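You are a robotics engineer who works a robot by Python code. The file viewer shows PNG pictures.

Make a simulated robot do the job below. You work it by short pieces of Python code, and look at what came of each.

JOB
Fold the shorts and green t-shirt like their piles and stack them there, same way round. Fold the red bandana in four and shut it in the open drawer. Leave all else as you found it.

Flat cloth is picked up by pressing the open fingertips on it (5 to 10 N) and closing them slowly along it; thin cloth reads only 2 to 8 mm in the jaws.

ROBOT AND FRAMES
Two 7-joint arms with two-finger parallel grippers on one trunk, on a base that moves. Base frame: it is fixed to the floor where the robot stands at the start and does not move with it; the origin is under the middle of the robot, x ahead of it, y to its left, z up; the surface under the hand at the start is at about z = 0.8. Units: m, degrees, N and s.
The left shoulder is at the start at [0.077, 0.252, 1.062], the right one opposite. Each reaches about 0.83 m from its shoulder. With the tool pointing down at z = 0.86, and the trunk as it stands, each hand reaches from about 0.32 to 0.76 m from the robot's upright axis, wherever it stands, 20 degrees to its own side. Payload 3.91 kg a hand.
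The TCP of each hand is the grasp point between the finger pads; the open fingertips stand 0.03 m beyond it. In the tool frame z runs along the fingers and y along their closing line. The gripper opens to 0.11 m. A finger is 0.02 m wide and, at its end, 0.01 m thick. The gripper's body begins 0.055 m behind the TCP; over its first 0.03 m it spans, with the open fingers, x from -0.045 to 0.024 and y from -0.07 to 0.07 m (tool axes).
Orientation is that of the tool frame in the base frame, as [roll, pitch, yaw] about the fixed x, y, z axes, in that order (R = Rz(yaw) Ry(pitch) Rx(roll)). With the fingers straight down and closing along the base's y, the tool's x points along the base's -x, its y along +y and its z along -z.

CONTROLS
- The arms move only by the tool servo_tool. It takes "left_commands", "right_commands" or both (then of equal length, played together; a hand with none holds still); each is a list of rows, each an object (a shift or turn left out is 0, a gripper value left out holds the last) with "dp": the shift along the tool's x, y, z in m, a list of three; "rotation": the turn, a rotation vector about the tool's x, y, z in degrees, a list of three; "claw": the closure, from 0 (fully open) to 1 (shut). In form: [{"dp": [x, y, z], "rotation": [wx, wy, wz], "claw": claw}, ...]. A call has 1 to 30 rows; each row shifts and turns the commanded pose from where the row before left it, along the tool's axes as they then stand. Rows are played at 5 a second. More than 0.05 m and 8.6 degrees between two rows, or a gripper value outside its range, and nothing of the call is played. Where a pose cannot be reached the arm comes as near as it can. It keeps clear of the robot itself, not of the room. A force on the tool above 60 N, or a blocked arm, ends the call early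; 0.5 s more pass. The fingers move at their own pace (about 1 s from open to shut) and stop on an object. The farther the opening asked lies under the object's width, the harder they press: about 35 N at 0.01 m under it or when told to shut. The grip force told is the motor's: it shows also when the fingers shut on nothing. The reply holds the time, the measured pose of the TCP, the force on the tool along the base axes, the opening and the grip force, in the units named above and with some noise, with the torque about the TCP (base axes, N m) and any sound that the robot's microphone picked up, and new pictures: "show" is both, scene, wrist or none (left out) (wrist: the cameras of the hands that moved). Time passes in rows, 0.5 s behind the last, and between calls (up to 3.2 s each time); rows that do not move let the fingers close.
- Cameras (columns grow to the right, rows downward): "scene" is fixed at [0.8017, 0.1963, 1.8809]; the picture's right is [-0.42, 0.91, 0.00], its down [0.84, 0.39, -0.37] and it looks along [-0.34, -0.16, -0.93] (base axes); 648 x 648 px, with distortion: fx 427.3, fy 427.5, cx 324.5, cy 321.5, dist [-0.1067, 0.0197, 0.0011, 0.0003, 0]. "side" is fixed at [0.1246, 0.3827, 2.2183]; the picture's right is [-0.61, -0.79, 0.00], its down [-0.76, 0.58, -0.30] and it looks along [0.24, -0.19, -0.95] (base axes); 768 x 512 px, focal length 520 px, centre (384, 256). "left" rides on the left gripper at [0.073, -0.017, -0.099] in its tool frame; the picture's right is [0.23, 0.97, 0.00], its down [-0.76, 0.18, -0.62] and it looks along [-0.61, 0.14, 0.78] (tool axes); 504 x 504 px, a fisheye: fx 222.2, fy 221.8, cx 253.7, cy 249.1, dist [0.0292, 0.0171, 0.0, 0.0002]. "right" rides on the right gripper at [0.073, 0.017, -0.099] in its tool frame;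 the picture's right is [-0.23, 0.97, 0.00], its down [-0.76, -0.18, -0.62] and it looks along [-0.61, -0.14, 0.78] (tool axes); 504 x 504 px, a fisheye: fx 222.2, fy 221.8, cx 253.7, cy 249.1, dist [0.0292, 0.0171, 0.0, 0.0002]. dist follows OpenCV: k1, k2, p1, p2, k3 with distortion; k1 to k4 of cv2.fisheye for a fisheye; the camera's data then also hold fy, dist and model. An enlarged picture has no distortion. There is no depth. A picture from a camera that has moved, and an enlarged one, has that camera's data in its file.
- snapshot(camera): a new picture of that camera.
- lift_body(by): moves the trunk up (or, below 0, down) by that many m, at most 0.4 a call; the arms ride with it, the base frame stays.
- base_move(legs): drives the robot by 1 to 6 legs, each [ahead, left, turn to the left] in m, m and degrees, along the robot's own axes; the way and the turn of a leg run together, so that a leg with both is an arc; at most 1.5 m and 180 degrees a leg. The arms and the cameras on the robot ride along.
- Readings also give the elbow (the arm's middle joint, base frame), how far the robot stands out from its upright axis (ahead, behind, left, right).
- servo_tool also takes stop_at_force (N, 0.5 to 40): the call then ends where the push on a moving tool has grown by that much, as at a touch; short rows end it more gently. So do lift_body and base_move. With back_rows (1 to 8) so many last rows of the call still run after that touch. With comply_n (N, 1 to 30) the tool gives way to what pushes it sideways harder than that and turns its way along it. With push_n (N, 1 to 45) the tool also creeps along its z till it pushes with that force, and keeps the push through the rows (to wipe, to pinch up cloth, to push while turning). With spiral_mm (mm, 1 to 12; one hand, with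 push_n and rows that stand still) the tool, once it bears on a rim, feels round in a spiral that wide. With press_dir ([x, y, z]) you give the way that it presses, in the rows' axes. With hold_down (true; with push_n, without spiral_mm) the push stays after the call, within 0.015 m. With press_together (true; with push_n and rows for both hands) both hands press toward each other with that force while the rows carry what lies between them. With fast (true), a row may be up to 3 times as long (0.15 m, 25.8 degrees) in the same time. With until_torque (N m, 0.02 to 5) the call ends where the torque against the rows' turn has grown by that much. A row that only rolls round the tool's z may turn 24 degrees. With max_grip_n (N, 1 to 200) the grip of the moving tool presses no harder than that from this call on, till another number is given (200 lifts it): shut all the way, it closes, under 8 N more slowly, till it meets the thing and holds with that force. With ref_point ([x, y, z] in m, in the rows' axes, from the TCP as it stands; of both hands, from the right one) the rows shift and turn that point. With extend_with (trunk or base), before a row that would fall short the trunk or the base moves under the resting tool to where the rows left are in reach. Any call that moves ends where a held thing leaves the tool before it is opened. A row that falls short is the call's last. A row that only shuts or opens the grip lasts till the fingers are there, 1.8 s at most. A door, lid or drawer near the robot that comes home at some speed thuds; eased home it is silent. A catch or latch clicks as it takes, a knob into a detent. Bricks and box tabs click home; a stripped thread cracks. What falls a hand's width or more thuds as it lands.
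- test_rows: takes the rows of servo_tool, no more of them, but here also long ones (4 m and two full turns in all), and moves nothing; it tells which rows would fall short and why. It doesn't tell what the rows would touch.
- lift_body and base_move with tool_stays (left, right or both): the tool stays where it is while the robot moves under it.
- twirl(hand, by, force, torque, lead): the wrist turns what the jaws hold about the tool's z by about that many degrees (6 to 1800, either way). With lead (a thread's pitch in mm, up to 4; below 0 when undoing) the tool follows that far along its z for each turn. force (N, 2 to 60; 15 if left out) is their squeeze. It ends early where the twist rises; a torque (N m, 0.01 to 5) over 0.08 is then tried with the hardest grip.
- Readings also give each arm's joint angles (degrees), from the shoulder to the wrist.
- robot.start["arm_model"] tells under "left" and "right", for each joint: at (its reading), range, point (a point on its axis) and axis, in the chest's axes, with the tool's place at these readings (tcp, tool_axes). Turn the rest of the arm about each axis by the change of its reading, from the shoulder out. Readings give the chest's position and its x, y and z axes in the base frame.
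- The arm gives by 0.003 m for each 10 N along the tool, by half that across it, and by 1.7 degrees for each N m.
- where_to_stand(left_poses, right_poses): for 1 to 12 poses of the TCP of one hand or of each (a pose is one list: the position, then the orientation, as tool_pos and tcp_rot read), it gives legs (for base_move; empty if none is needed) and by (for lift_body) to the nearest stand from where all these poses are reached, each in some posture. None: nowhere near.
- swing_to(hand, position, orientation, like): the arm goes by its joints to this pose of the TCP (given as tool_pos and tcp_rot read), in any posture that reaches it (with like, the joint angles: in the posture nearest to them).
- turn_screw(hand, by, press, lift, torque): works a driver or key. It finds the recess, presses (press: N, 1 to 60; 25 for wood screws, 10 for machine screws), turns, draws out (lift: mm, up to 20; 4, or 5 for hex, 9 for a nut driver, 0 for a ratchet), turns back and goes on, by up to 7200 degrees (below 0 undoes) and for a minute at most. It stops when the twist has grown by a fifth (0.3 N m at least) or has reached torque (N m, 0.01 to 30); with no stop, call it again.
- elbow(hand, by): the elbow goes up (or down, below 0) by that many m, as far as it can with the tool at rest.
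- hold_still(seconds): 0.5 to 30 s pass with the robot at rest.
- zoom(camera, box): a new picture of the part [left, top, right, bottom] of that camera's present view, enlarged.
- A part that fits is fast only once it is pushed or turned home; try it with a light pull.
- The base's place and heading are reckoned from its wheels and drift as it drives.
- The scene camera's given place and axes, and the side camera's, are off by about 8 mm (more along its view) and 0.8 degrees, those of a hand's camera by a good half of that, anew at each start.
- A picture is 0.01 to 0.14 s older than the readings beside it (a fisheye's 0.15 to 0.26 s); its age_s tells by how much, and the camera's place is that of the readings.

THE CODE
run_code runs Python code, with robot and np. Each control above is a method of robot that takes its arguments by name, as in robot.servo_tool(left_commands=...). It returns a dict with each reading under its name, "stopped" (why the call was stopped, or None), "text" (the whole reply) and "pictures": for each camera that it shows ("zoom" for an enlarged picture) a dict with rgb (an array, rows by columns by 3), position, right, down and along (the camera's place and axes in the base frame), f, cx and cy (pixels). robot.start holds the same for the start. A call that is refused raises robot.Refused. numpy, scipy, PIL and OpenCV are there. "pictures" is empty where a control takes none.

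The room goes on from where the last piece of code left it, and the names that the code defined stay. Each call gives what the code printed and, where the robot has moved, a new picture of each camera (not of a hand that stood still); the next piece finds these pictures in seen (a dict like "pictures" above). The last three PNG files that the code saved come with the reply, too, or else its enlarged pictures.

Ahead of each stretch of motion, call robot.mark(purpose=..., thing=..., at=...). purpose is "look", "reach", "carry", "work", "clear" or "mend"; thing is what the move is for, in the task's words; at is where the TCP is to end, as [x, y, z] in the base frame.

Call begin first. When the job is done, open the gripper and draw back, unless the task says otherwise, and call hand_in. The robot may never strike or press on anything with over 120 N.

Request:
begin()

```text
The code runs in /workdir/runs/start0.
t: 0.0
left_tool_pos: [0.3846, 0.2502, 1.0002]
left_tcp_rot: [-180.0, -0.1, -179.5]
left_contact_force: [0.0, 0.0, 0.0]
left_ft_torque: [0.0, 0.0, 0.0]
left_grip_width: 0.11
left_finger_force: 0.1
left_joint angles: [3.1, 129.6, 44.5, 128.4, 122.1, -75.6, 59.3]
left_elbow: [0.2071, 0.495, 1.2508]
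right_tool_pos: [0.4234, -0.0719, 1.0227]
right_tcp_rot: [179.6, 0.0, -179.9]
right_contact_force: [0.0, 0.0, 0.0]
right_ft_torque: [0.0, 0.0, 0.0]
right_grip_width: 0.11
right_finger_force: 0.0
right_joint angles: [140.9, 26.5, -84.4, 109.8, -69.5, 96.7, -94.7]
right_elbow: [0.371, -0.374, 1.1641]
trunk travel left (down, up): [-0.325, 0.189]
robot x, y, heading: [0.0006, -0.0011, 0.3]
stands out: [0.47, 0.31, 0.57, 0.44]
chest position: [0.06, 0.0001, 1.0729]
chest axes: [[0.8457, 0.0, -0.5336], [0.0, 1.0, 0.0], [0.5336, 0.0, 0.8457]]
at 0 s; pictures: scene, right, left, side
```

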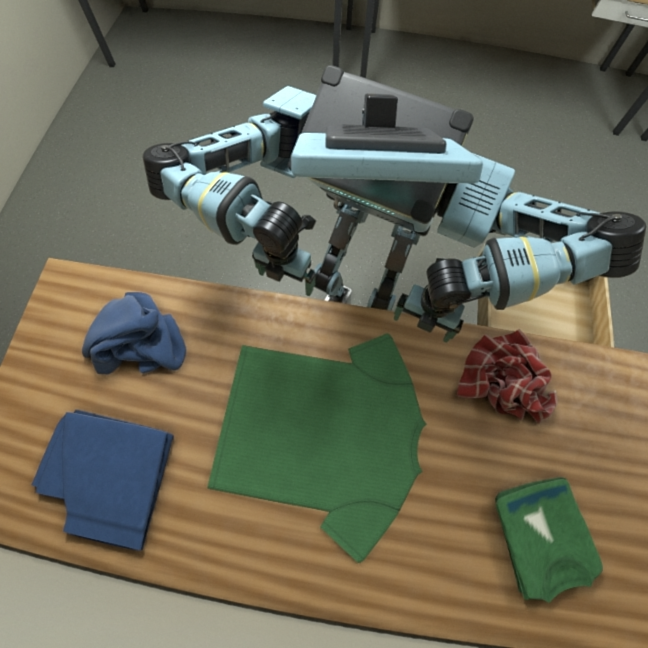

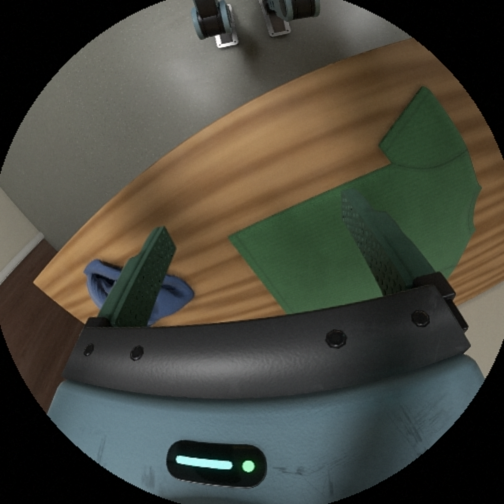

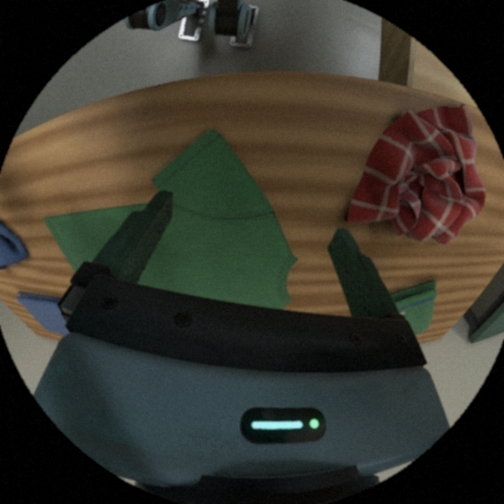

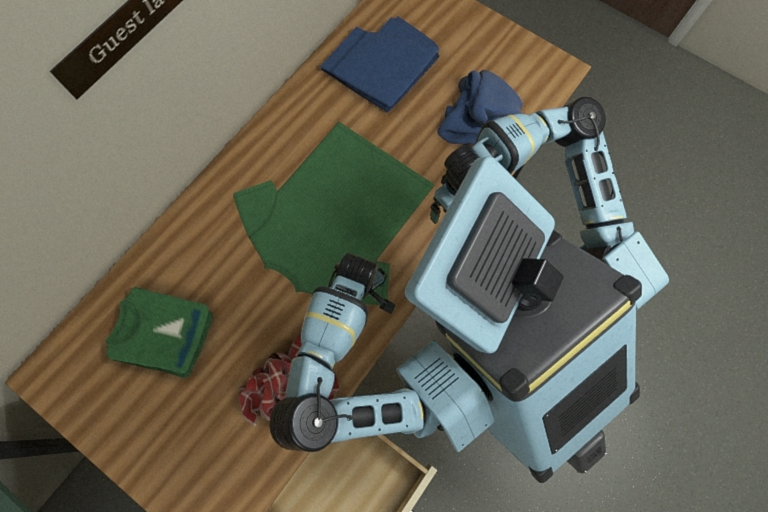

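```python
import pprint
print(robot.start.keys())
for k,v in robot.start['pictures'].items():
    print(k,{a:(b if a!='rgb' else b.shape) for a,b in v.items()})
print(robot.start['arm_model'])
from PIL import Image
r=robot.zoom(camera='scene',box=[470,455,630,615]);p=r['pictures']['zoom']
print({a:(b if a!='rgb' else b.shape) for a,b in p.items()})
Image.fromarray(p['rgb']).save('a.png')
r=robot.zoom(camera='scene',box=[20,390,190,560]);Image.fromarray(r['pictures']['zoom']['rgb']).save('b.png')
r=robot.zoom(camera='scene',box=[65,270,205,410]);Image.fromarray(r['pictures']['zoom']['rgb']).save('c.png')
```

```text
dict_keys(['stopped', 'text', 't', 'left_tool_pos', 'left_tcp_rot', 'left_contact_force', 'left_ft_torque', 'left_grip_width', 'left_finger_force', 'left_joint angles', 'left_elbow', 'right_tool_pos', 'right_tcp_rot', 'right_contact_force', 'right_ft_torque', 'right_grip_width', 'right_finger_force', 'right_joint angles', 'right_elbow', 'trunk travel left (down, up)', 'robot x, y, heading', 'stands out', 'chest position', 'chest axes', 'pictures', 'arm_model'])
scene {'position': array([0.8017, 0.1963, 1.8809]), 'right': array([-0.4217,  0.9067,  0.    ]), 'down': array([ 0.8409,  0.3911, -0.3741]), 'along': array([-0.3392, -0.1577, -0.9274]), 'f': 427.3, 'cx': 324.5, 'cy': 321.5, 'fy': 427.5, 'dist': array([-0.1067,  0.0197,  0.0011,  0.0003,  0.    ]), 'model': 'radial', 'age_s': 0.121, 'rgb': (648, 648, 3)}
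right {'position': array([ 0.3495, -0.0552,  1.1224]), 'right': array([0.2253, 0.9743, 0.0083]), 'down': array([ 0.7608, -0.1811,  0.6233]), 'along': array([ 0.6087, -0.1341, -0.7819]), 'f': 222.2, 'cx': 253.7, 'cy': 249.1, 'fy': 221.8, 'dist': array([0.0292, 0.0171, 0.    , 0.0002]), 'model': 'fisheye', 'age_s': 0.171, 'rgb': (504, 504, 3)}
left {'position': array([0.3117, 0.2326, 1.0987]), 'right': array([-2.355e-01,  9.719e-01,  1.000e-04]), 'down': array([0.7604, 0.1842, 0.6229]), 'along': array([ 0.6053,  0.1468, -0.7823]), 'f': 222.2, 'cx': 253.7, 'cy': 249.1, 'fy': 221.8, 'dist': array([0.0292, 0.0171, 0.    , 0.0002]), 'model': 'fisheye', 'age_s': 0.194, 'rgb': (504, 504, 3)}
side {'position': array([0.1246, 0.3827, 2.2183]), 'right': array([-0.6084, -0.7936,  0.    ]), 'down': array([-0.7559,  0.5795, -0.3047]), 'along': array([ 0.2418, -0.1854, -0.9524]), 'f': 519.9, 'cx': 384.0, 'cy': 256.0, 'age_s': 0.107, 'rgb': (512, 768, 3)}
{'left': {'at': [3.07, 129.59, 44.5, 128.39, 122.09, -75.65, 59.32], 'range': [[-66.0, 170.0], [-23.0, 147.0], [-147.0, 147.0], [2.0, 144.0], [-164.0, 164.0], [-115.0, 115.0], [-172.0, 172.0]], 'point': [[0.02, 0.182, 0.0], [0.02, 0.252, 0.0], [0.0166, 0.3289, 0.0635], [0.0291, 0.4951, 0.2291], [0.0958, 0.4234, 0.2605], [0.2121, 0.2503, 0.2725], [0.2414, 0.2503, 0.2259]], 'axis': [[0.0, -1.0, 0.0], [0.9986, 0.0, 0.0536], [0.0341, -0.7707, -0.6363], [0.7294, 0.4545, -0.5113], [-0.5567, 0.8287, -0.0576], [-0.7243, -0.5182, -0.4548], [-0.5321, 0.0005, 0.8467]], 'slides': [False, False, False, False, False, False, False], 'tcp': [0.3132, 0.2502, 0.1116], 'tool_axes': [[-0.8467, -0.0092, -0.532], [-0.0075, 1.0, -0.0053], [0.5321, -0.0005, -0.8467]]}, 'right': {'at': [140.86, 26.45, -84.41, 109.75, -69.48, 96.66, -94.74], 'range': [[-66.0, 170.0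], [-23.0, 147.0], [-147.0, 147.0], [2.0, 144.0], [-164.0, 164.0], [-115.0, 115.0], [-172.0, 172.0]], 'point': [[0.02, -0.182, 0.0], [0.02, -0.252, 0.0], [0.0764, -0.2965, 0.0693], [0.2142, -0.3735, 0.2433], [0.2323, -0.2798, 0.2814], [0.2326, -0.0732, 0.3121], [0.262, -0.0728, 0.2656]], 'axis': [[0.0, -1.0, 0.0], [0.7756, 0.0, -0.6312], [0.5651, -0.4455, 0.6944], [-0.7993, -0.0872, 0.5945], [0.0012, 0.9892, 0.1468], [-0.8429, 0.08, -0.5321], [0.5343, 0.0076, -0.8453]], 'slides': [False, False, False, False, False, False, False], 'tcp': [0.3341, -0.0717, 0.1515], 'tool_axes': [[-0.8453, -0.0026, -0.5343], [-0.0063, 1.0, 0.005], [0.5343, 0.0076, -0.8453]]}}
{'position': array([0.8017, 0.1963, 1.8809]), 'right': array([-0.4217,  0.9067,  0.    ]), 'down': array([ 0.8409,  0.3911, -0.3741]), 'along': array([-0.3392, -0.1577, -0.9274]), 'f': 1459.7, 'cx': -508.2, 'cy': -463.2, 'age_s': 0.121, 'rgb': (648, 648, 3)}
at 0 s; pictures: a.png, b.png, c.png
```

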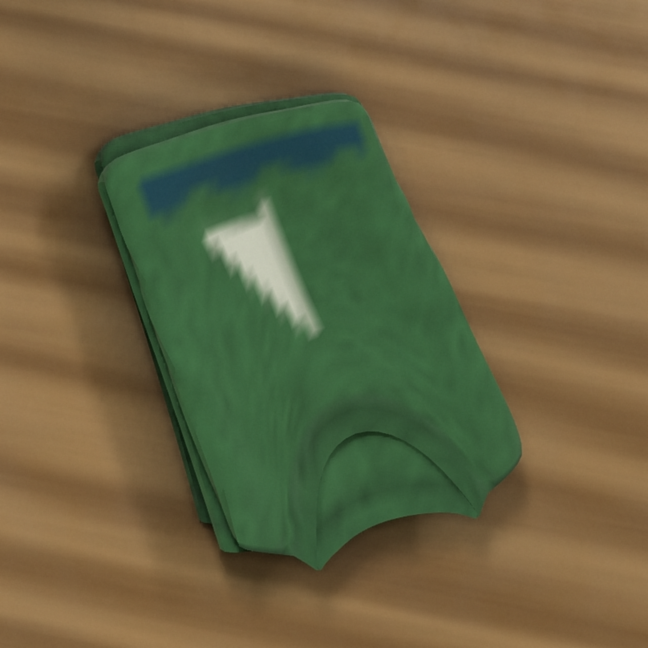

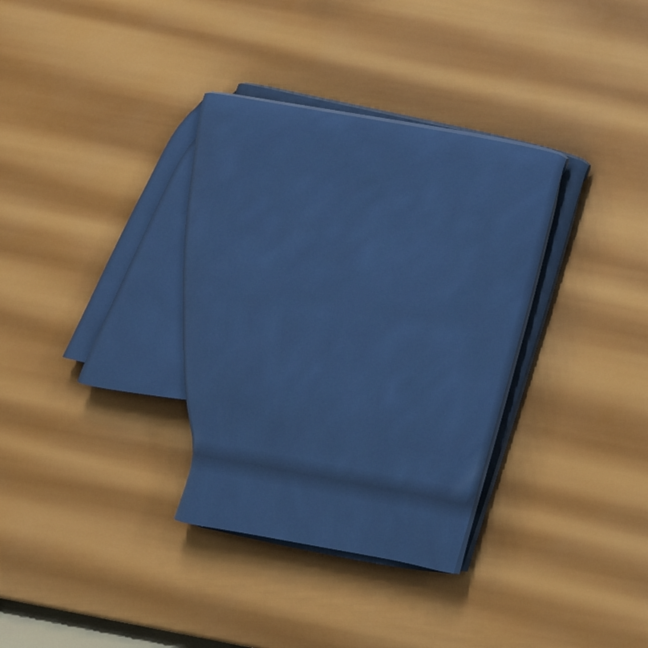

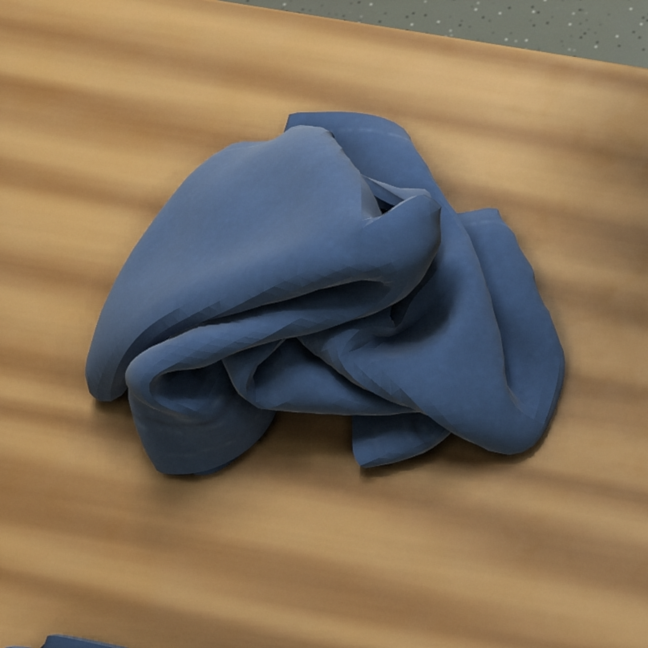

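```python
import cv2
from scipy.spatial.transform import Rotation as Rot
def project(p,P):
    P=np.asarray(P,float); d=P-p['position']
    x=d@p['right'];y=d@p['down'];z=d@p['along']
    fy=p.get('fy',p['f'])
    m=p.get('model')
    if m=='fisheye':
        k=p['dist'];r=np.hypot(x,y);th=np.arctan2(r,z)
        td=th*(1+k[0]*th**2+k[1]*th**4+k[2]*th**6+k[3]*th**8)
        u=x/np.maximum(r,1e-9)*td;v=y/np.maximum(r,1e-9)*td
    else:
        u=x/z;v=y/z
        if m=='radial':
            k1,k2,p1,p2,k3=p['dist'];r2=u*u+v*v;s=1+k1*r2+k2*r2**2+k3*r2**3
            u,v=u*s+2*p1*u*v+p2*(r2+2*u*u),v*s+p1*(r2+2*v*v)+2*p2*u*v
    return np.stack([u*p['f']+p['cx'],v*fy+p['cy']],-1)
def ray(p,uv):
    fy=p.get('fy',p['f']);u=(uv[0]-p['cx'])/p['f'];v=(uv[1]-p['cy'])/fy
    m=p.get('model')
    if m=='fisheye':
        k=p['dist'];td=np.hypot(u,v);th=td
        for _ in range(30): th=td/(1+k[0]*th**2+k[1]*th**4+k[2]*th**6+k[3]*th**8)
        d=np.array([u/td*np.sin(th),v/td*np.sin(th),np.cos(th)])
    elif m=='radial':
        q=cv2.undistortPointsIter(np.array([[[u,v]]],float),np.eye(3),p['dist'],None,None,(3,50,1e-9))[0,0]
        d=np.array([q[0],q[1],1])
    else: d=np.array([u,v,1])
    d=d[0]*p['right']+d[1]*p['down']+d[2]*p['along']
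    return d/np.linalg.norm(d)
def onz(p,uv,z=0.8):
    d=ray(p,uv);return p['position']+d*(z-p['position'][2])/d[2]
def tri(obs):
    A=np.zeros((3,3));b=np.zeros(3)
    for p,uv in obs:
        d=ray(p,uv);M=np.eye(3)-np.outer(d,d);A+=M;b+=M@p['position']
    X=np.linalg.solve(A,b)
    return X,[np.linalg.norm(np.cross(X-p['position'],ray(p,uv))) for p,uv in obs]
def ortho(p,xr,yr,z=0.8,res=0.0015,grid=0.05):
    # picture: up = +x, left = +y
    xs=np.arange(xr[1],xr[0],-res);ys=np.arange(yr[1],yr[0],-res)
    X,Y=np.meshgrid(xs,ys,indexing='ij')
    uv=project(p,np.stack([X,Y,np.full_like(X,z)],-1)).astype(np.float32)
    im=cv2.remap(np.ascontiguousarray(p['rgb']),uv[...,0],uv[...,1],cv2.INTER_CUBIC)
    if grid:
        ov=im.copy()
        for x in np.arange(np.ceil(xr[0]/grid)*grid,xr[1],grid):
            r=int(round((xr[1]-x)/res));cv2.line(ov,(0,r),(im.shape[1],r),(255,255,255),1)
        for y in np.arange(np.ceil(yr[0]/grid)*grid,yr[1],grid):
            c=int(round((yr[1]-y)/res));cv2.line(ov,(c,0),(c,im.shape[0]),(255,255,255),1)
        im=cv2.addWeighted(im,0.78,ov,0.22,0)
        for x in np.arange(np.ceil(xr[0]/grid)*grid,xr[1],grid):
            r=int(round((xr[1]-x)/res));cv2.putText(im,'%.2f'%x,(2,r-2),0,0.36,(255,255,0),1,cv2.LINE_AA)
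        for i,y in enumerate(np.arange(np.ceil(yr[0]/grid)*grid,yr[1],grid)):
            if grid/res<36 and i%2: continue
            c=int(round((yr[1]-y)/res));cv2.putText(im,'%.2f'%y,(c-14,11),0,0.36,(255,255,0),1,cv2.LINE_AA)
    return im
def save(im,n): Image.fromarray(im).save(n)
S0=robot.start['pictures']
save(ortho(S0['scene'],(0.1,1.15),(-0.85,1.0)),'a.png')
save(ortho(S0['side'],(0.1,1.15),(-0.85,1.0)),'b.png')
r=robot.zoom(camera='scene',box=[445,315,575,445]);Image.fromarray(r['pictures']['zoom']['rgb']).save('c.png')
for a,b in [((243,346),(433,184)),((209,488),(339,122)),((360,562),(234,195)),((50,258),(591,66))]:
    print(tri([(S0['scene'],a),(S0['side'],b)]))
```

```text
(array([ 0.56806636, -0.14382506,  0.82253907]), [np.float64(0.004192182336445716), np.float64(0.004192182336445712)])
(array([ 0.91460942, -0.05147293,  0.80711617]), [np.float64(0.004367818285480524), np.float64(0.004367818285480543)])
(array([0.91129194, 0.34079616, 0.79019199]), [np.float64(0.004135982683680429), np.float64(0.004135982683680276)])
(array([ 0.5783982 , -0.79235356,  0.83976583]), [np.float64(0.004736890533588933), np.float64(0.004736890533588947)])
at 0 s; pictures: a.png, b.png, c.png
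```

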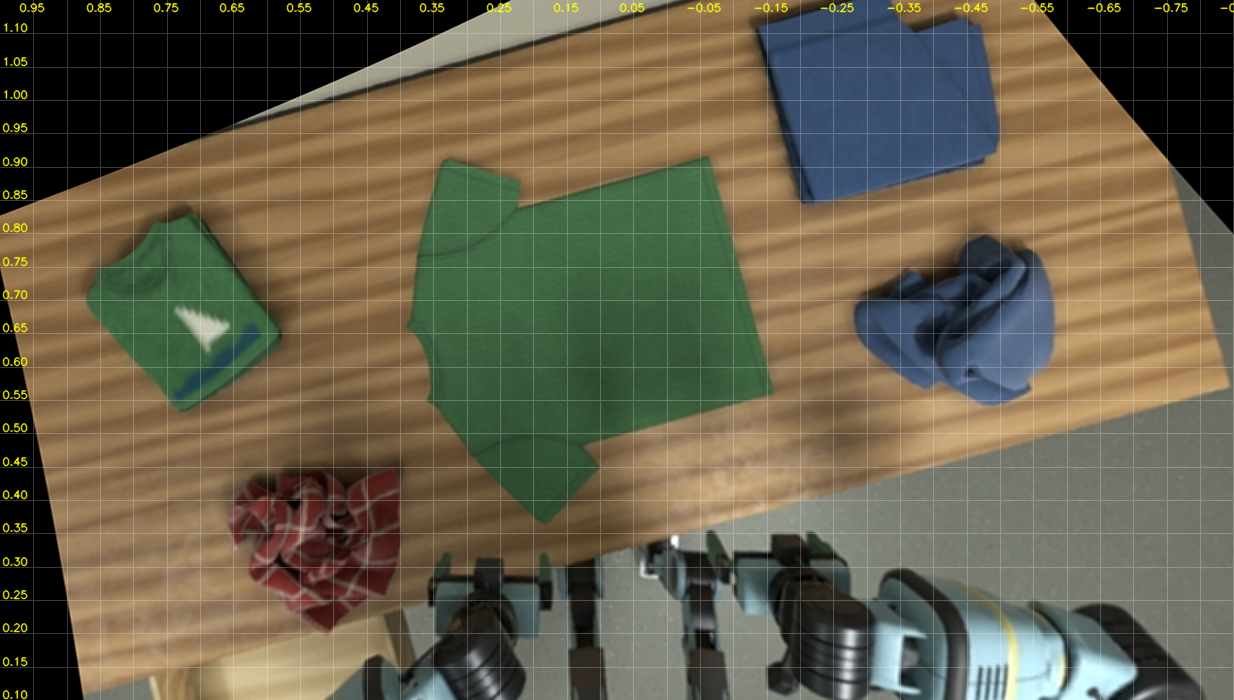

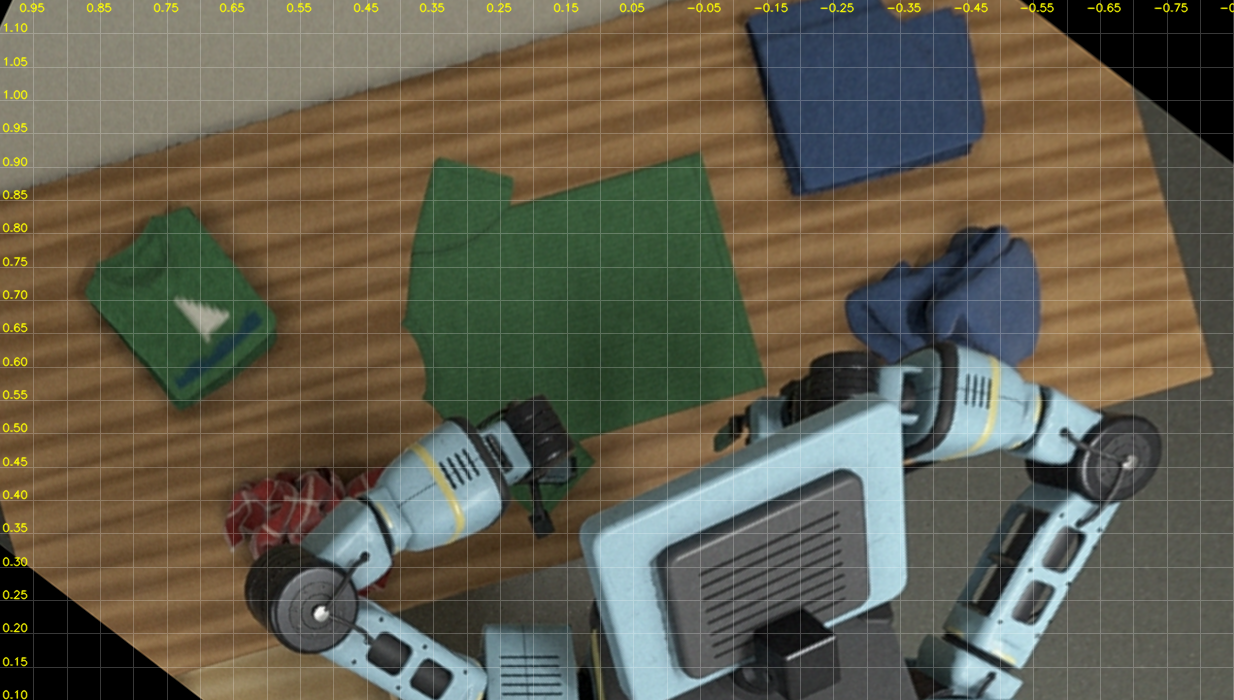

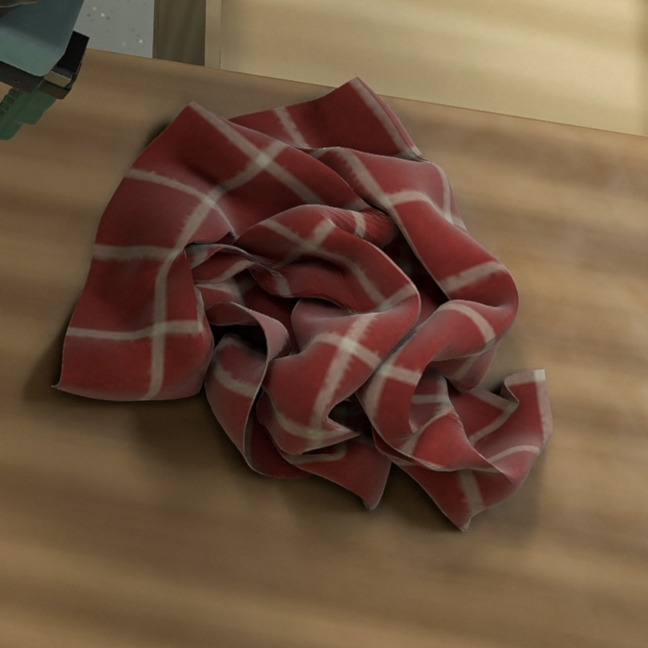

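```python
TH=np.radians(15.3)
RT=np.array([[np.cos(TH),-np.sin(TH),0],[np.sin(TH),np.cos(TH),0],[0,0,1]])
def T2B(p): return np.asarray(p,float)@RT.T
def B2T(p): return np.asarray(p,float)@RT
def camT(p):
    q=dict(p)
    for k in ('position','right','down','along'): q[k]=B2T(p[k])
    return q
save(ortho(camT(S0['scene']),(-0.3,1.2),(-1.05,1.0),res=0.0016),'a.png')
save(ortho(camT(S0['side']),(-0.3,1.2),(-1.05,1.0),res=0.0016),'b.png')
r=robot.zoom(camera='side',box=[260,380,460,512]);Image.fromarray(r['pictures']['zoom']['rgb']).save('c.png')
```

```text
at 0 s; pictures: a.png, b.png, c.png
```

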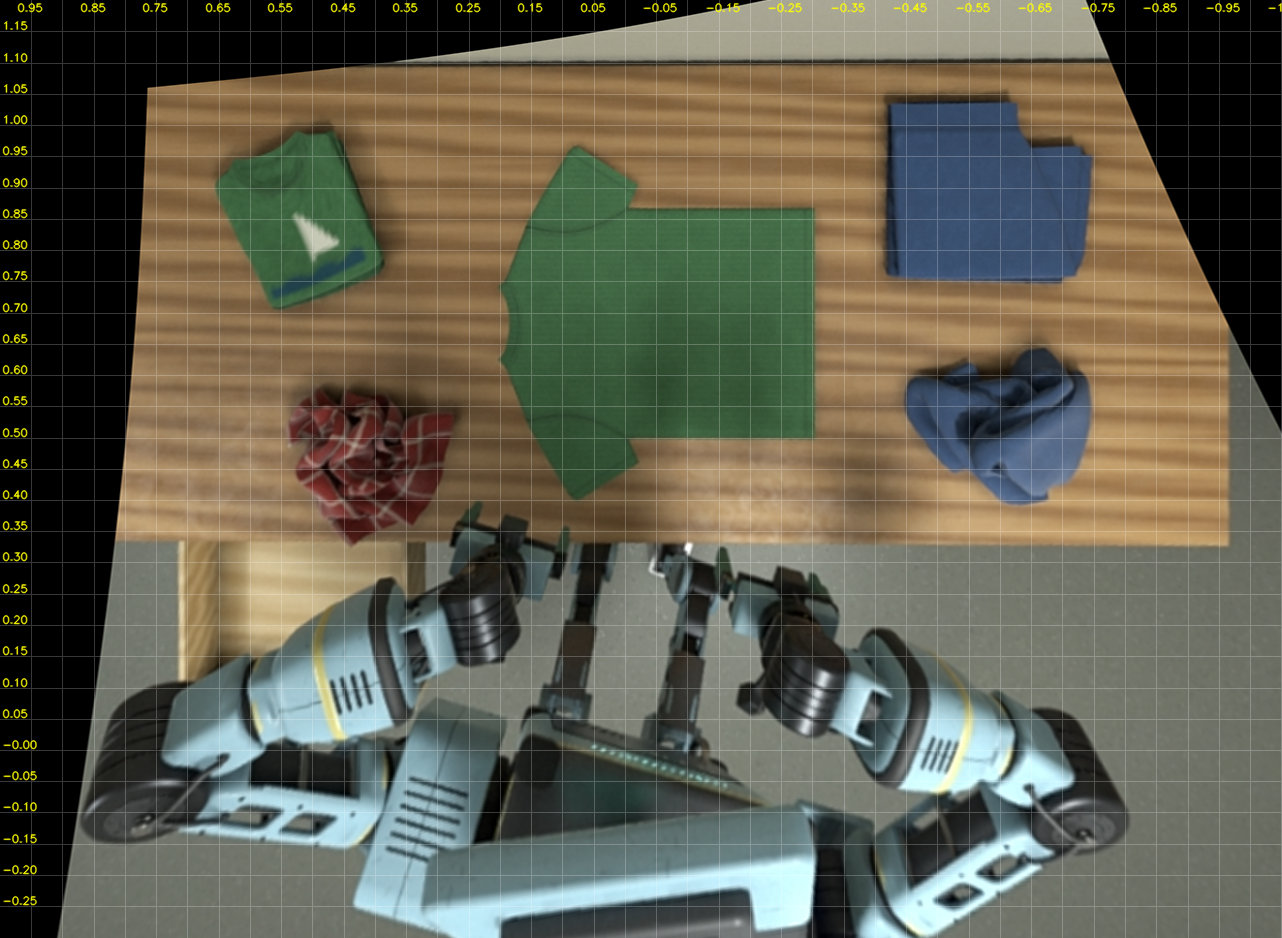

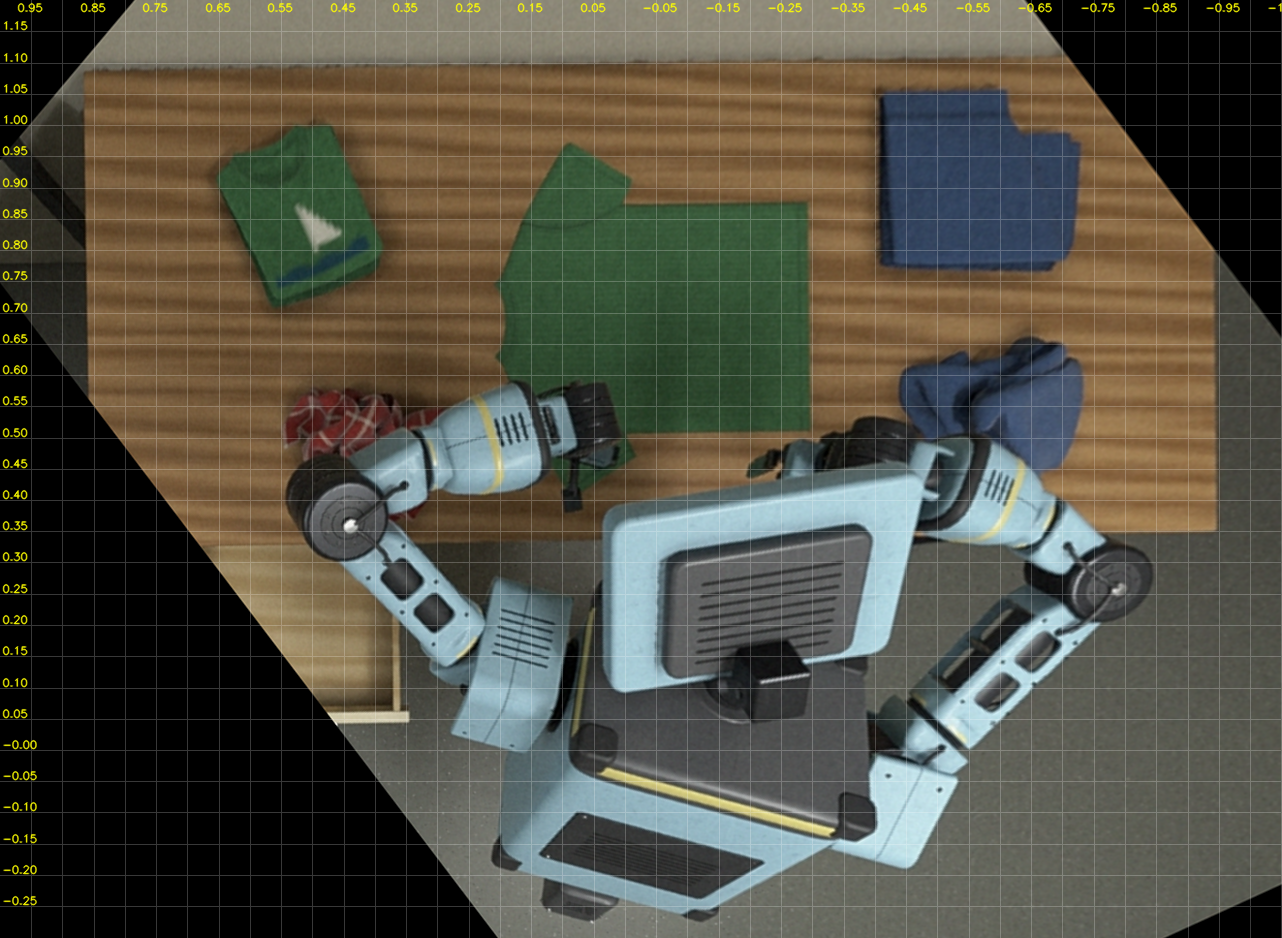

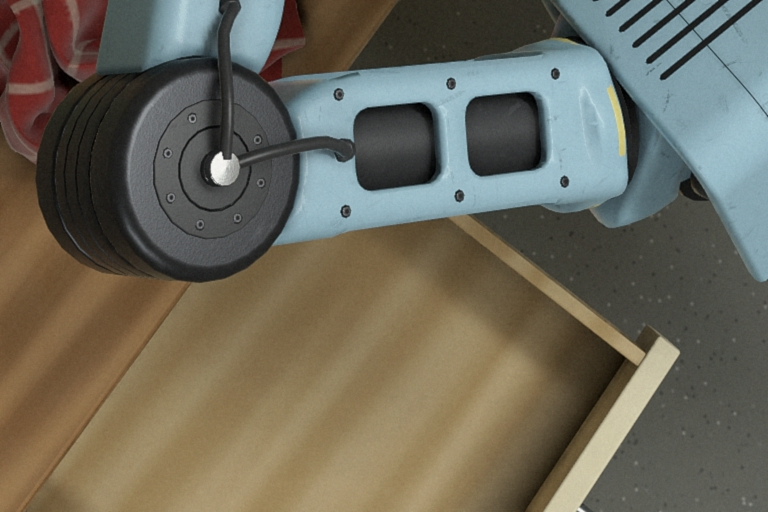

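```python
def zm(cam,box,n=None):
    p=robot.zoom(camera=cam,box=[int(round(b)) for b in box])['pictures']['zoom']
    if n: save(p['rgb'],n)
    return p
zsP=zm('side',[85,275,235,385],'a.png')
zsS=zm('side',[300,8,460,118],'b.png')
zsC=zm('side',[415,55,550,150],'c.png')
```

```text
at 0 s; pictures: a.png, b.png, c.png
```

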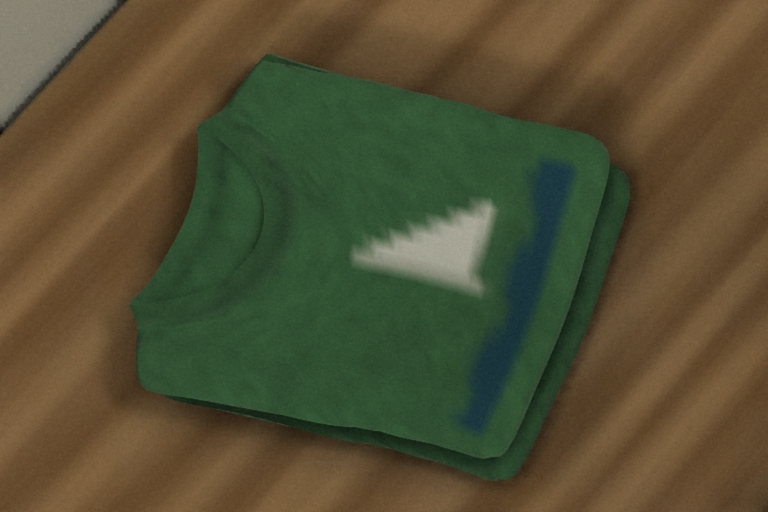

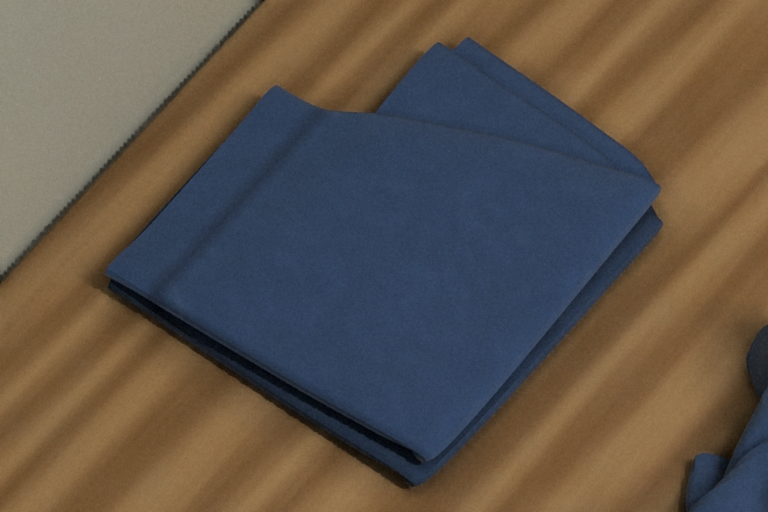

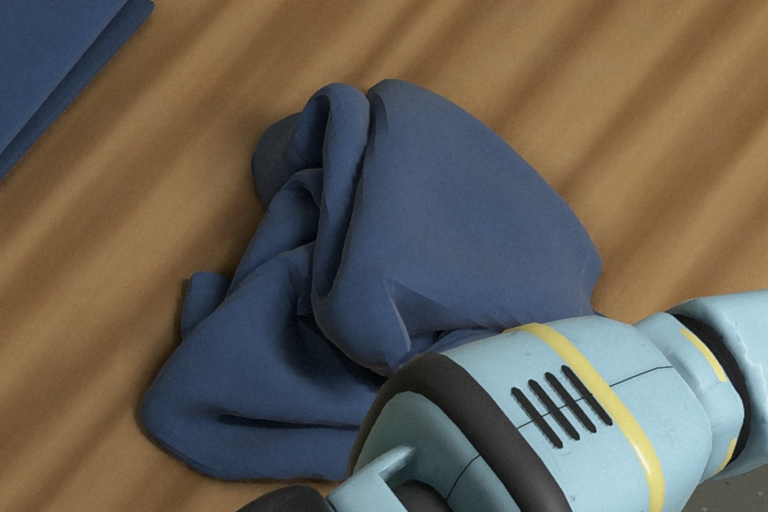

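```python
z1=zm('scene',[370,395,470,495],'a.png')
z2=zm('scene',[105,425,205,565],'b.png')
z3=zm('scene',[485,520,585,620],'c.png')
```

```text
at 0 s; pictures: a.png, b.png, c.png
```

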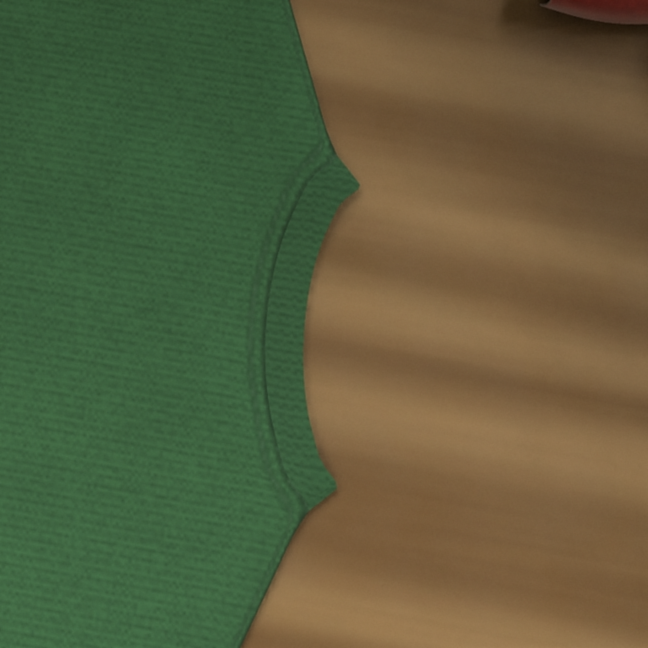

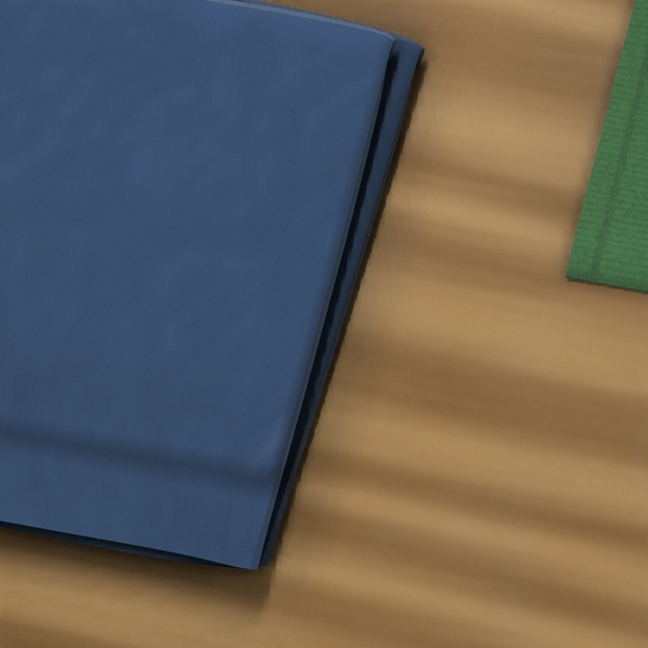

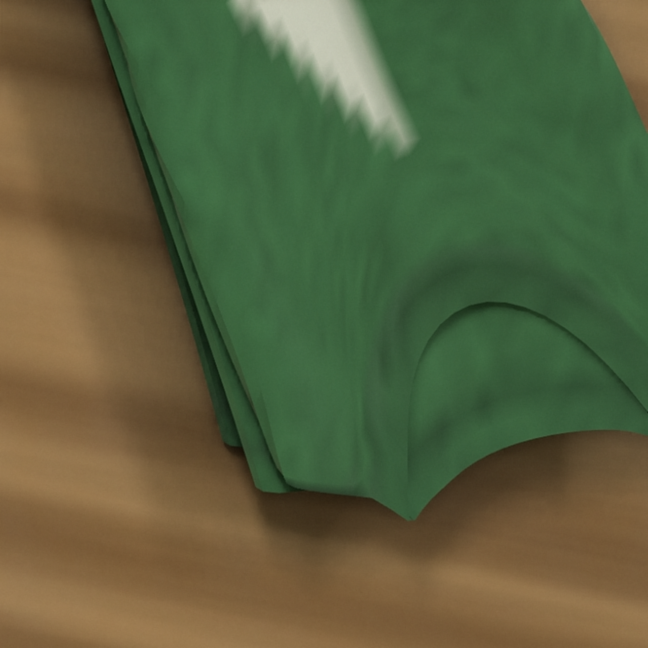

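```python
zcP=zm('scene',[470,455,630,615]); zcS=zm('scene',[20,390,190,560])
np.set_printoptions(precision=4,suppress=True)
for n,a,b in [('A',(318,569),(199,127)),('B',(480,517),(130,303)),('C',(238,550),(265,57)),('D',(521,460),(140,388)),('E',(100,176),(609,150)),('F',(358,100),(498,458)),('sail',(318,335),(352,258)),('sail2',(205,237),(490,202))]:
    X,e=tri([(zcP,a),(zsP,b)]);print(n,B2T(X),round(e[0],4))
for n,a,b in [('w1',(461,573),(106,273)),('w2',(176,518),(277,86)),('f1',(567,155),(428,461)),('f2',(205,94),(661,187)),('h1',(80,382),(439,43)),('h2',(63,356),(469,38)),('low f1',(590,165),(410,487))]:
    X,e=tri([(zcS,a),(zsS,b)]);print(n,B2T(X),round(e[0],4))
zcT=zm('scene',[190,320,445,575],'a.png');zsT=zm('side',[190,110,490,310],'b.png')
```

```text
A [0.9912 0.524  0.8096] 0.0025
B [0.9455 0.6213 0.814 ] 0.0017
C [0.987 0.47  0.819] 0.0011
D [0.9102 0.6542 0.805 ] 0.0011
E [0.7885 0.3874 0.8103] 0.0015
F [0.712  0.5548 0.8217] 0.0017
sail [0.8603 0.5243 0.8178] 0.0016
sail2 [0.8152 0.4505 0.8261] 0.0026
w1 [ 1.0308 -0.404   0.8306] 0.0066
w2 [ 1.0287 -0.5918  0.8426] 0.0082
f1 [ 0.7632 -0.4133  0.8406] 0.0065
f2 [ 0.7655 -0.6804  0.8476] 0.0076
h1 [ 0.9615 -0.689   0.8432] 0.0079
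h2 [ 0.9483 -0.7072  0.8419] 0.0087
low f1 [ 0.7666 -0.3996  0.8249] 0.0075
at 0 s; pictures: a.png, b.png
```

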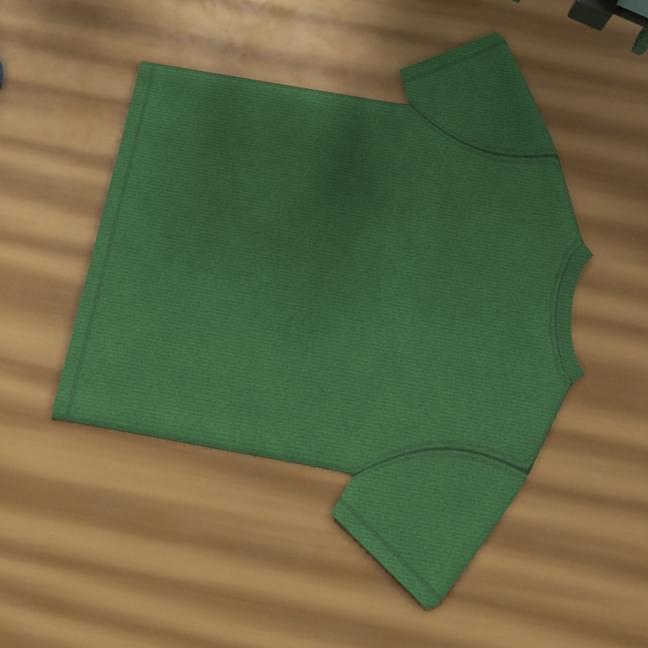

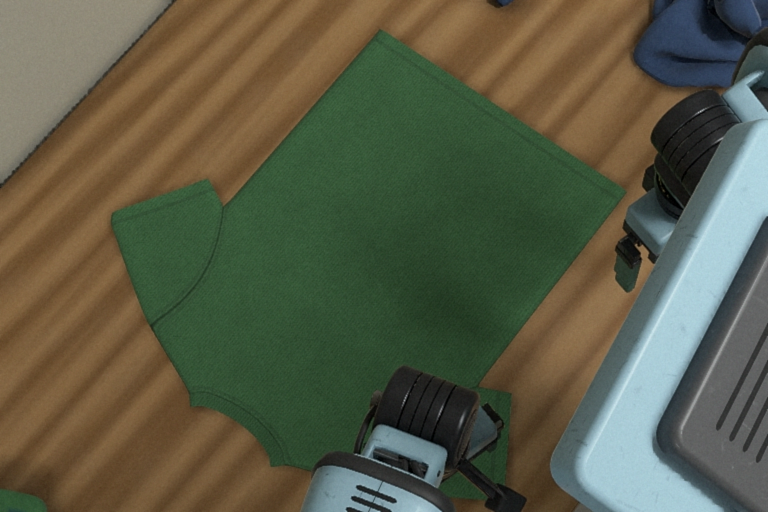

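```python
zl=zm('left',[30,90,330,390],'a.png');zr=zm('right',[215,50,500,335],'b.png')
print({k:v for k,v in zl.items() if k!='rgb'})
zr2=zm('right',[20,200,200,380],'c.png')
```

```text
{'position': array([0.3117, 0.2326, 1.0987]), 'right': array([-0.2355,  0.9719,  0.0001]), 'down': array([0.7604, 0.1842, 0.6229]), 'along': array([ 0.6053,  0.1468, -0.7823]), 'f': 155.4, 'cx': 333.0, 'cy': 333.0, 'age_s': 0.194}
at 0 s; pictures: a.png, b.png, c.png
```

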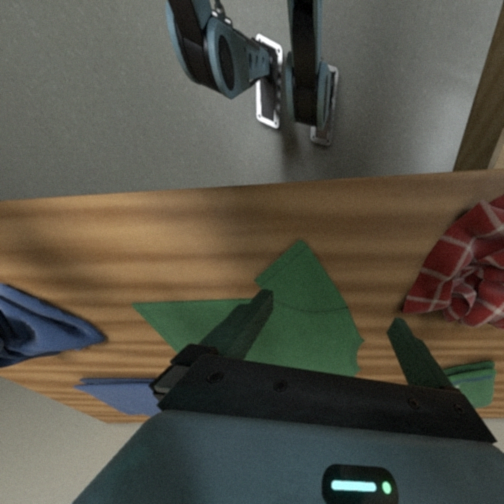

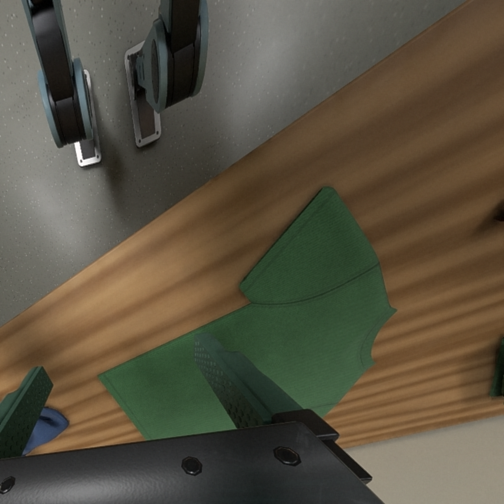

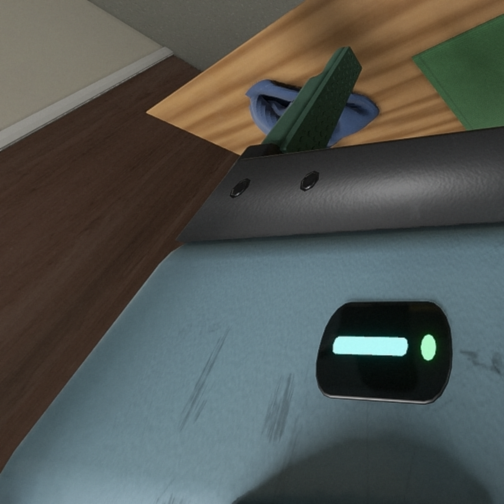

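```python
from scipy.optimize import least_squares
zc_c=zm('scene',[25,235,75,285]); zs_c=zm('side',[560,45,620,85])
save(np.hstack([zc_c['rgb'][:512],zs_c['rgb']]),'a.png')
def corr(p,x):
    q=dict(p);R=Rot.from_rotvec(x[3:6]).as_matrix()
    q['position']=p['position']+x[:3]
    for k in('right','down','along'):q[k]=R@p[k]
    return q
OBS={ # name: (height over table or None, [(cam, pic, uv)])
'hemN':(0.003,[('scene',zcT,(141,61)),('side',zsT,(627,191)),('right',zr,(99,375)),('left',zl,(132,304))]),
'hemF':(0.003,[('scene',zcT,(52,418)),('side',zsT,(381,30))]),
'pitF':(0.003,[('scene',zcT,(353,473)),('side',zsT,(225,207))]),
'slFi':(0.003,[('scene',zcT,(333,514)),('side',zsT,(208,179))]),
'slFo':(0.003,[('scene',zcT,(430,610)),('side',zsT,(111,214))]),
'colF':(0.003,[('scene',zcT,(583,376)),('side',zsT,(192,406)),('right',zr,(375,360))]),
'colN':(0.003,[('scene',zcT,(592,256)),('side',zsT,(272,465)),('right',zr,(397,310)),('left',zl,(363,341))]),
'slNi':(0.003,[('scene',zcT,(400,71)),('side',zsT,(511,394)),('right',zr,(240,289)),('left',zl,(255,281))]),
'slNo':(0.003,[('scene',zcT,(501,33)),('right',zr,(328,186)),('left',zl,(301,239))]),
'tabNR':(0.0,[('scene',S0['scene'],(50,258)),('side',S0['side'],(591,66)),('right',zr2,(146,113))]),
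}
for n,a,b in [('A',(318,569),(199,127)),('B',(480,517),(130,303)),('sail',(318,335),(352,258))]: OBS[n]=(None,[('scene',zcP,a),('side',zsP,b)])
for n,a,b in [('w1',(461,573),(106,273)),('w2',(176,518),(277,86)),('h1',(80,382),(439,43)),('h2',(63,356),(469,38))]: OBS[n]=(None,[('scene',zcS,a),('side',zsS,b)])
CAMS=['scene','side','left','right']
def BA(OBS,z0prior=(0.8,0.01),extra=None):
    names=list(OBS)
    X0=np.array([tri([(p,uv) for c,p,uv in OBS[n][1]])[0] for n in names])
    def f(x):
        r=[];z0=x[24];X=x[25:].reshape(-1,3)
        for i,c in enumerate(CAMS):
            s=1 if i<2 else 0.6
            r+=list(x[6*i:6*i+3]/(0.006*s))+list(x[6*i+3:6*i+6]/(np.radians(0.6)*s))
        r.append((z0-z0prior[0])/z0prior[1])
        for n,P in zip(names,X):
            h,ob=OBS[n]
            if isinstance(h,np.ndarray): r+=list((P-h)/0.003)
            elif h is not None: r.append((P[2]-z0-h)/0.001)
            for c,p,uv in ob:
                i=CAMS.index(c);q=corr(p,x[6*i:6*i+6]);d=ray(q,uv);w=P-q['position']
                r+=list(np.cross(w,d)/(0.0015 if i<2 else 0.002))
        return np.array(r)
    x0=np.concatenate([np.zeros(24),[0.8],X0.ravel()])
    s=least_squares(f,x0,loss='soft_l1')
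    return s,names
s,names=BA(OBS)
print(s.cost,s.x[24]);
for i,c in enumerate(CAMS):print(c,s.x[6*i:6*i+3],np.degrees(s.x[6*i+3:6*i+6]))
PT={n:B2T(P) for n,P in zip(names,s.x[25:].reshape(-1,3))}
for n in PT:print(n,PT[n])
CORR={c:s.x[6*i:6*i+6] for i,c in enumerate(CAMS)}
```

```text
13.032830673859989 0.8066306869050273
scene [-0.0017 -0.0017 -0.0034] [0.6914 0.3522 0.4998]
side [-0.0012  0.0028  0.0005] [ 0.112   0.1261 -0.2941]
left [-0.0022  0.0021  0.0049] [-0.073  -0.0153 -0.182 ]
right [ 0.0047 -0.0026 -0.0042] [-0.2636 -0.1462  0.0639]
hemN [ 0.5019 -0.2869  0.8095]
hemF [ 0.8644 -0.2823  0.8095]
pitF [0.8621 0.0091 0.8096]
slFi [ 0.9    -0.0046  0.8098]
slFo [0.961  0.0958 0.8097]
colF [0.7357 0.2147 0.8093]
colN [0.6218 0.2127 0.81  ]
slNi [ 0.4628 -0.0089  0.8097]
slNo [0.398  0.0922 0.8096]
tabNR [ 0.3415 -0.9313  0.8067]
A [0.9766 0.5243 0.8363]
B [0.9314 0.6195 0.8418]
sail [0.849  0.5254 0.8416]
w1 [ 1.0255 -0.3939  0.8288]
w2 [ 1.0281 -0.5881  0.8278]
h1 [ 0.9627 -0.6902  0.8216]
h2 [ 0.9498 -0.7096  0.8188]
at 0 s; pictures: a.png
```

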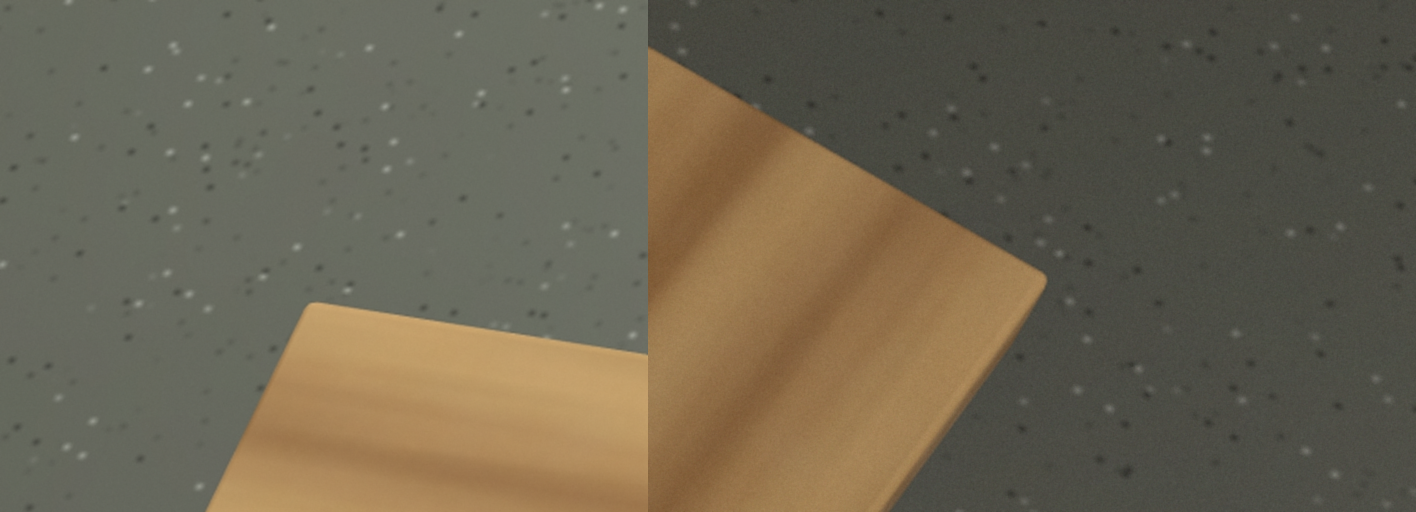

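```python
def cal(cam,p): return camT(corr(p,CORR[cam]))   # corrected, in table axes
zk=zm('scene',[270,170,450,330],'a.png')
zkl=zm('left',[110,0,290,90],'b.png')
zkr=zm('right',[170,0,340,90],'c.png')
def RtoolT(yaw=0,tilt=0,tdir=0):
    # table axes. yaw 0: closing along v, camera toward robot. tilt: fingers point toward heading tdir
    R0=np.diag([-1.,1,-1]);R=Rot.from_euler('z',yaw,degrees=True).as_matrix()@R0
    a=np.radians(tdir);ax=np.array([np.sin(a),-np.cos(a),0])
    return Rot.from_rotvec(ax*np.radians(tilt)).as_matrix()@R
def poseB(p,R): return list(T2B(p))+list(Rot.from_matrix(RT@R).as_euler('xyz',degrees=True))
print(RtoolT(0,30,0)[:,2])
for L,Rr in [([(0.94,0.08,0.83),(0.62,0.08,0.85)],[(0.85,-0.26,0.83),(0.69,-0.26,0.85)]),
             ([(0.42,0.08,0.83),(0.76,0.08,0.85)],[(0.52,-0.26,0.83),(0.68,-0.26,0.85)]),
             ([(0.42,0.08,0.83),(0.94,0.08,0.83)],[(0.52,-0.26,0.83),(0.85,-0.26,0.83)])]:
    r=robot.where_to_stand(left_poses=[poseB(p,RtoolT()) for p in L],right_poses=[poseB(p,RtoolT()) for p in Rr]);print(r['text'])
```

```text
[ 0.5    0.    -0.866]
legs: [[0.3, 0.15, 0.0]]
by: 0.1
legs: [[0.15, 0.15, 0.0]]
by: 0.0
legs: None
by: None
at 0 s; pictures: scene, side, a.png, b.png, c.png
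```

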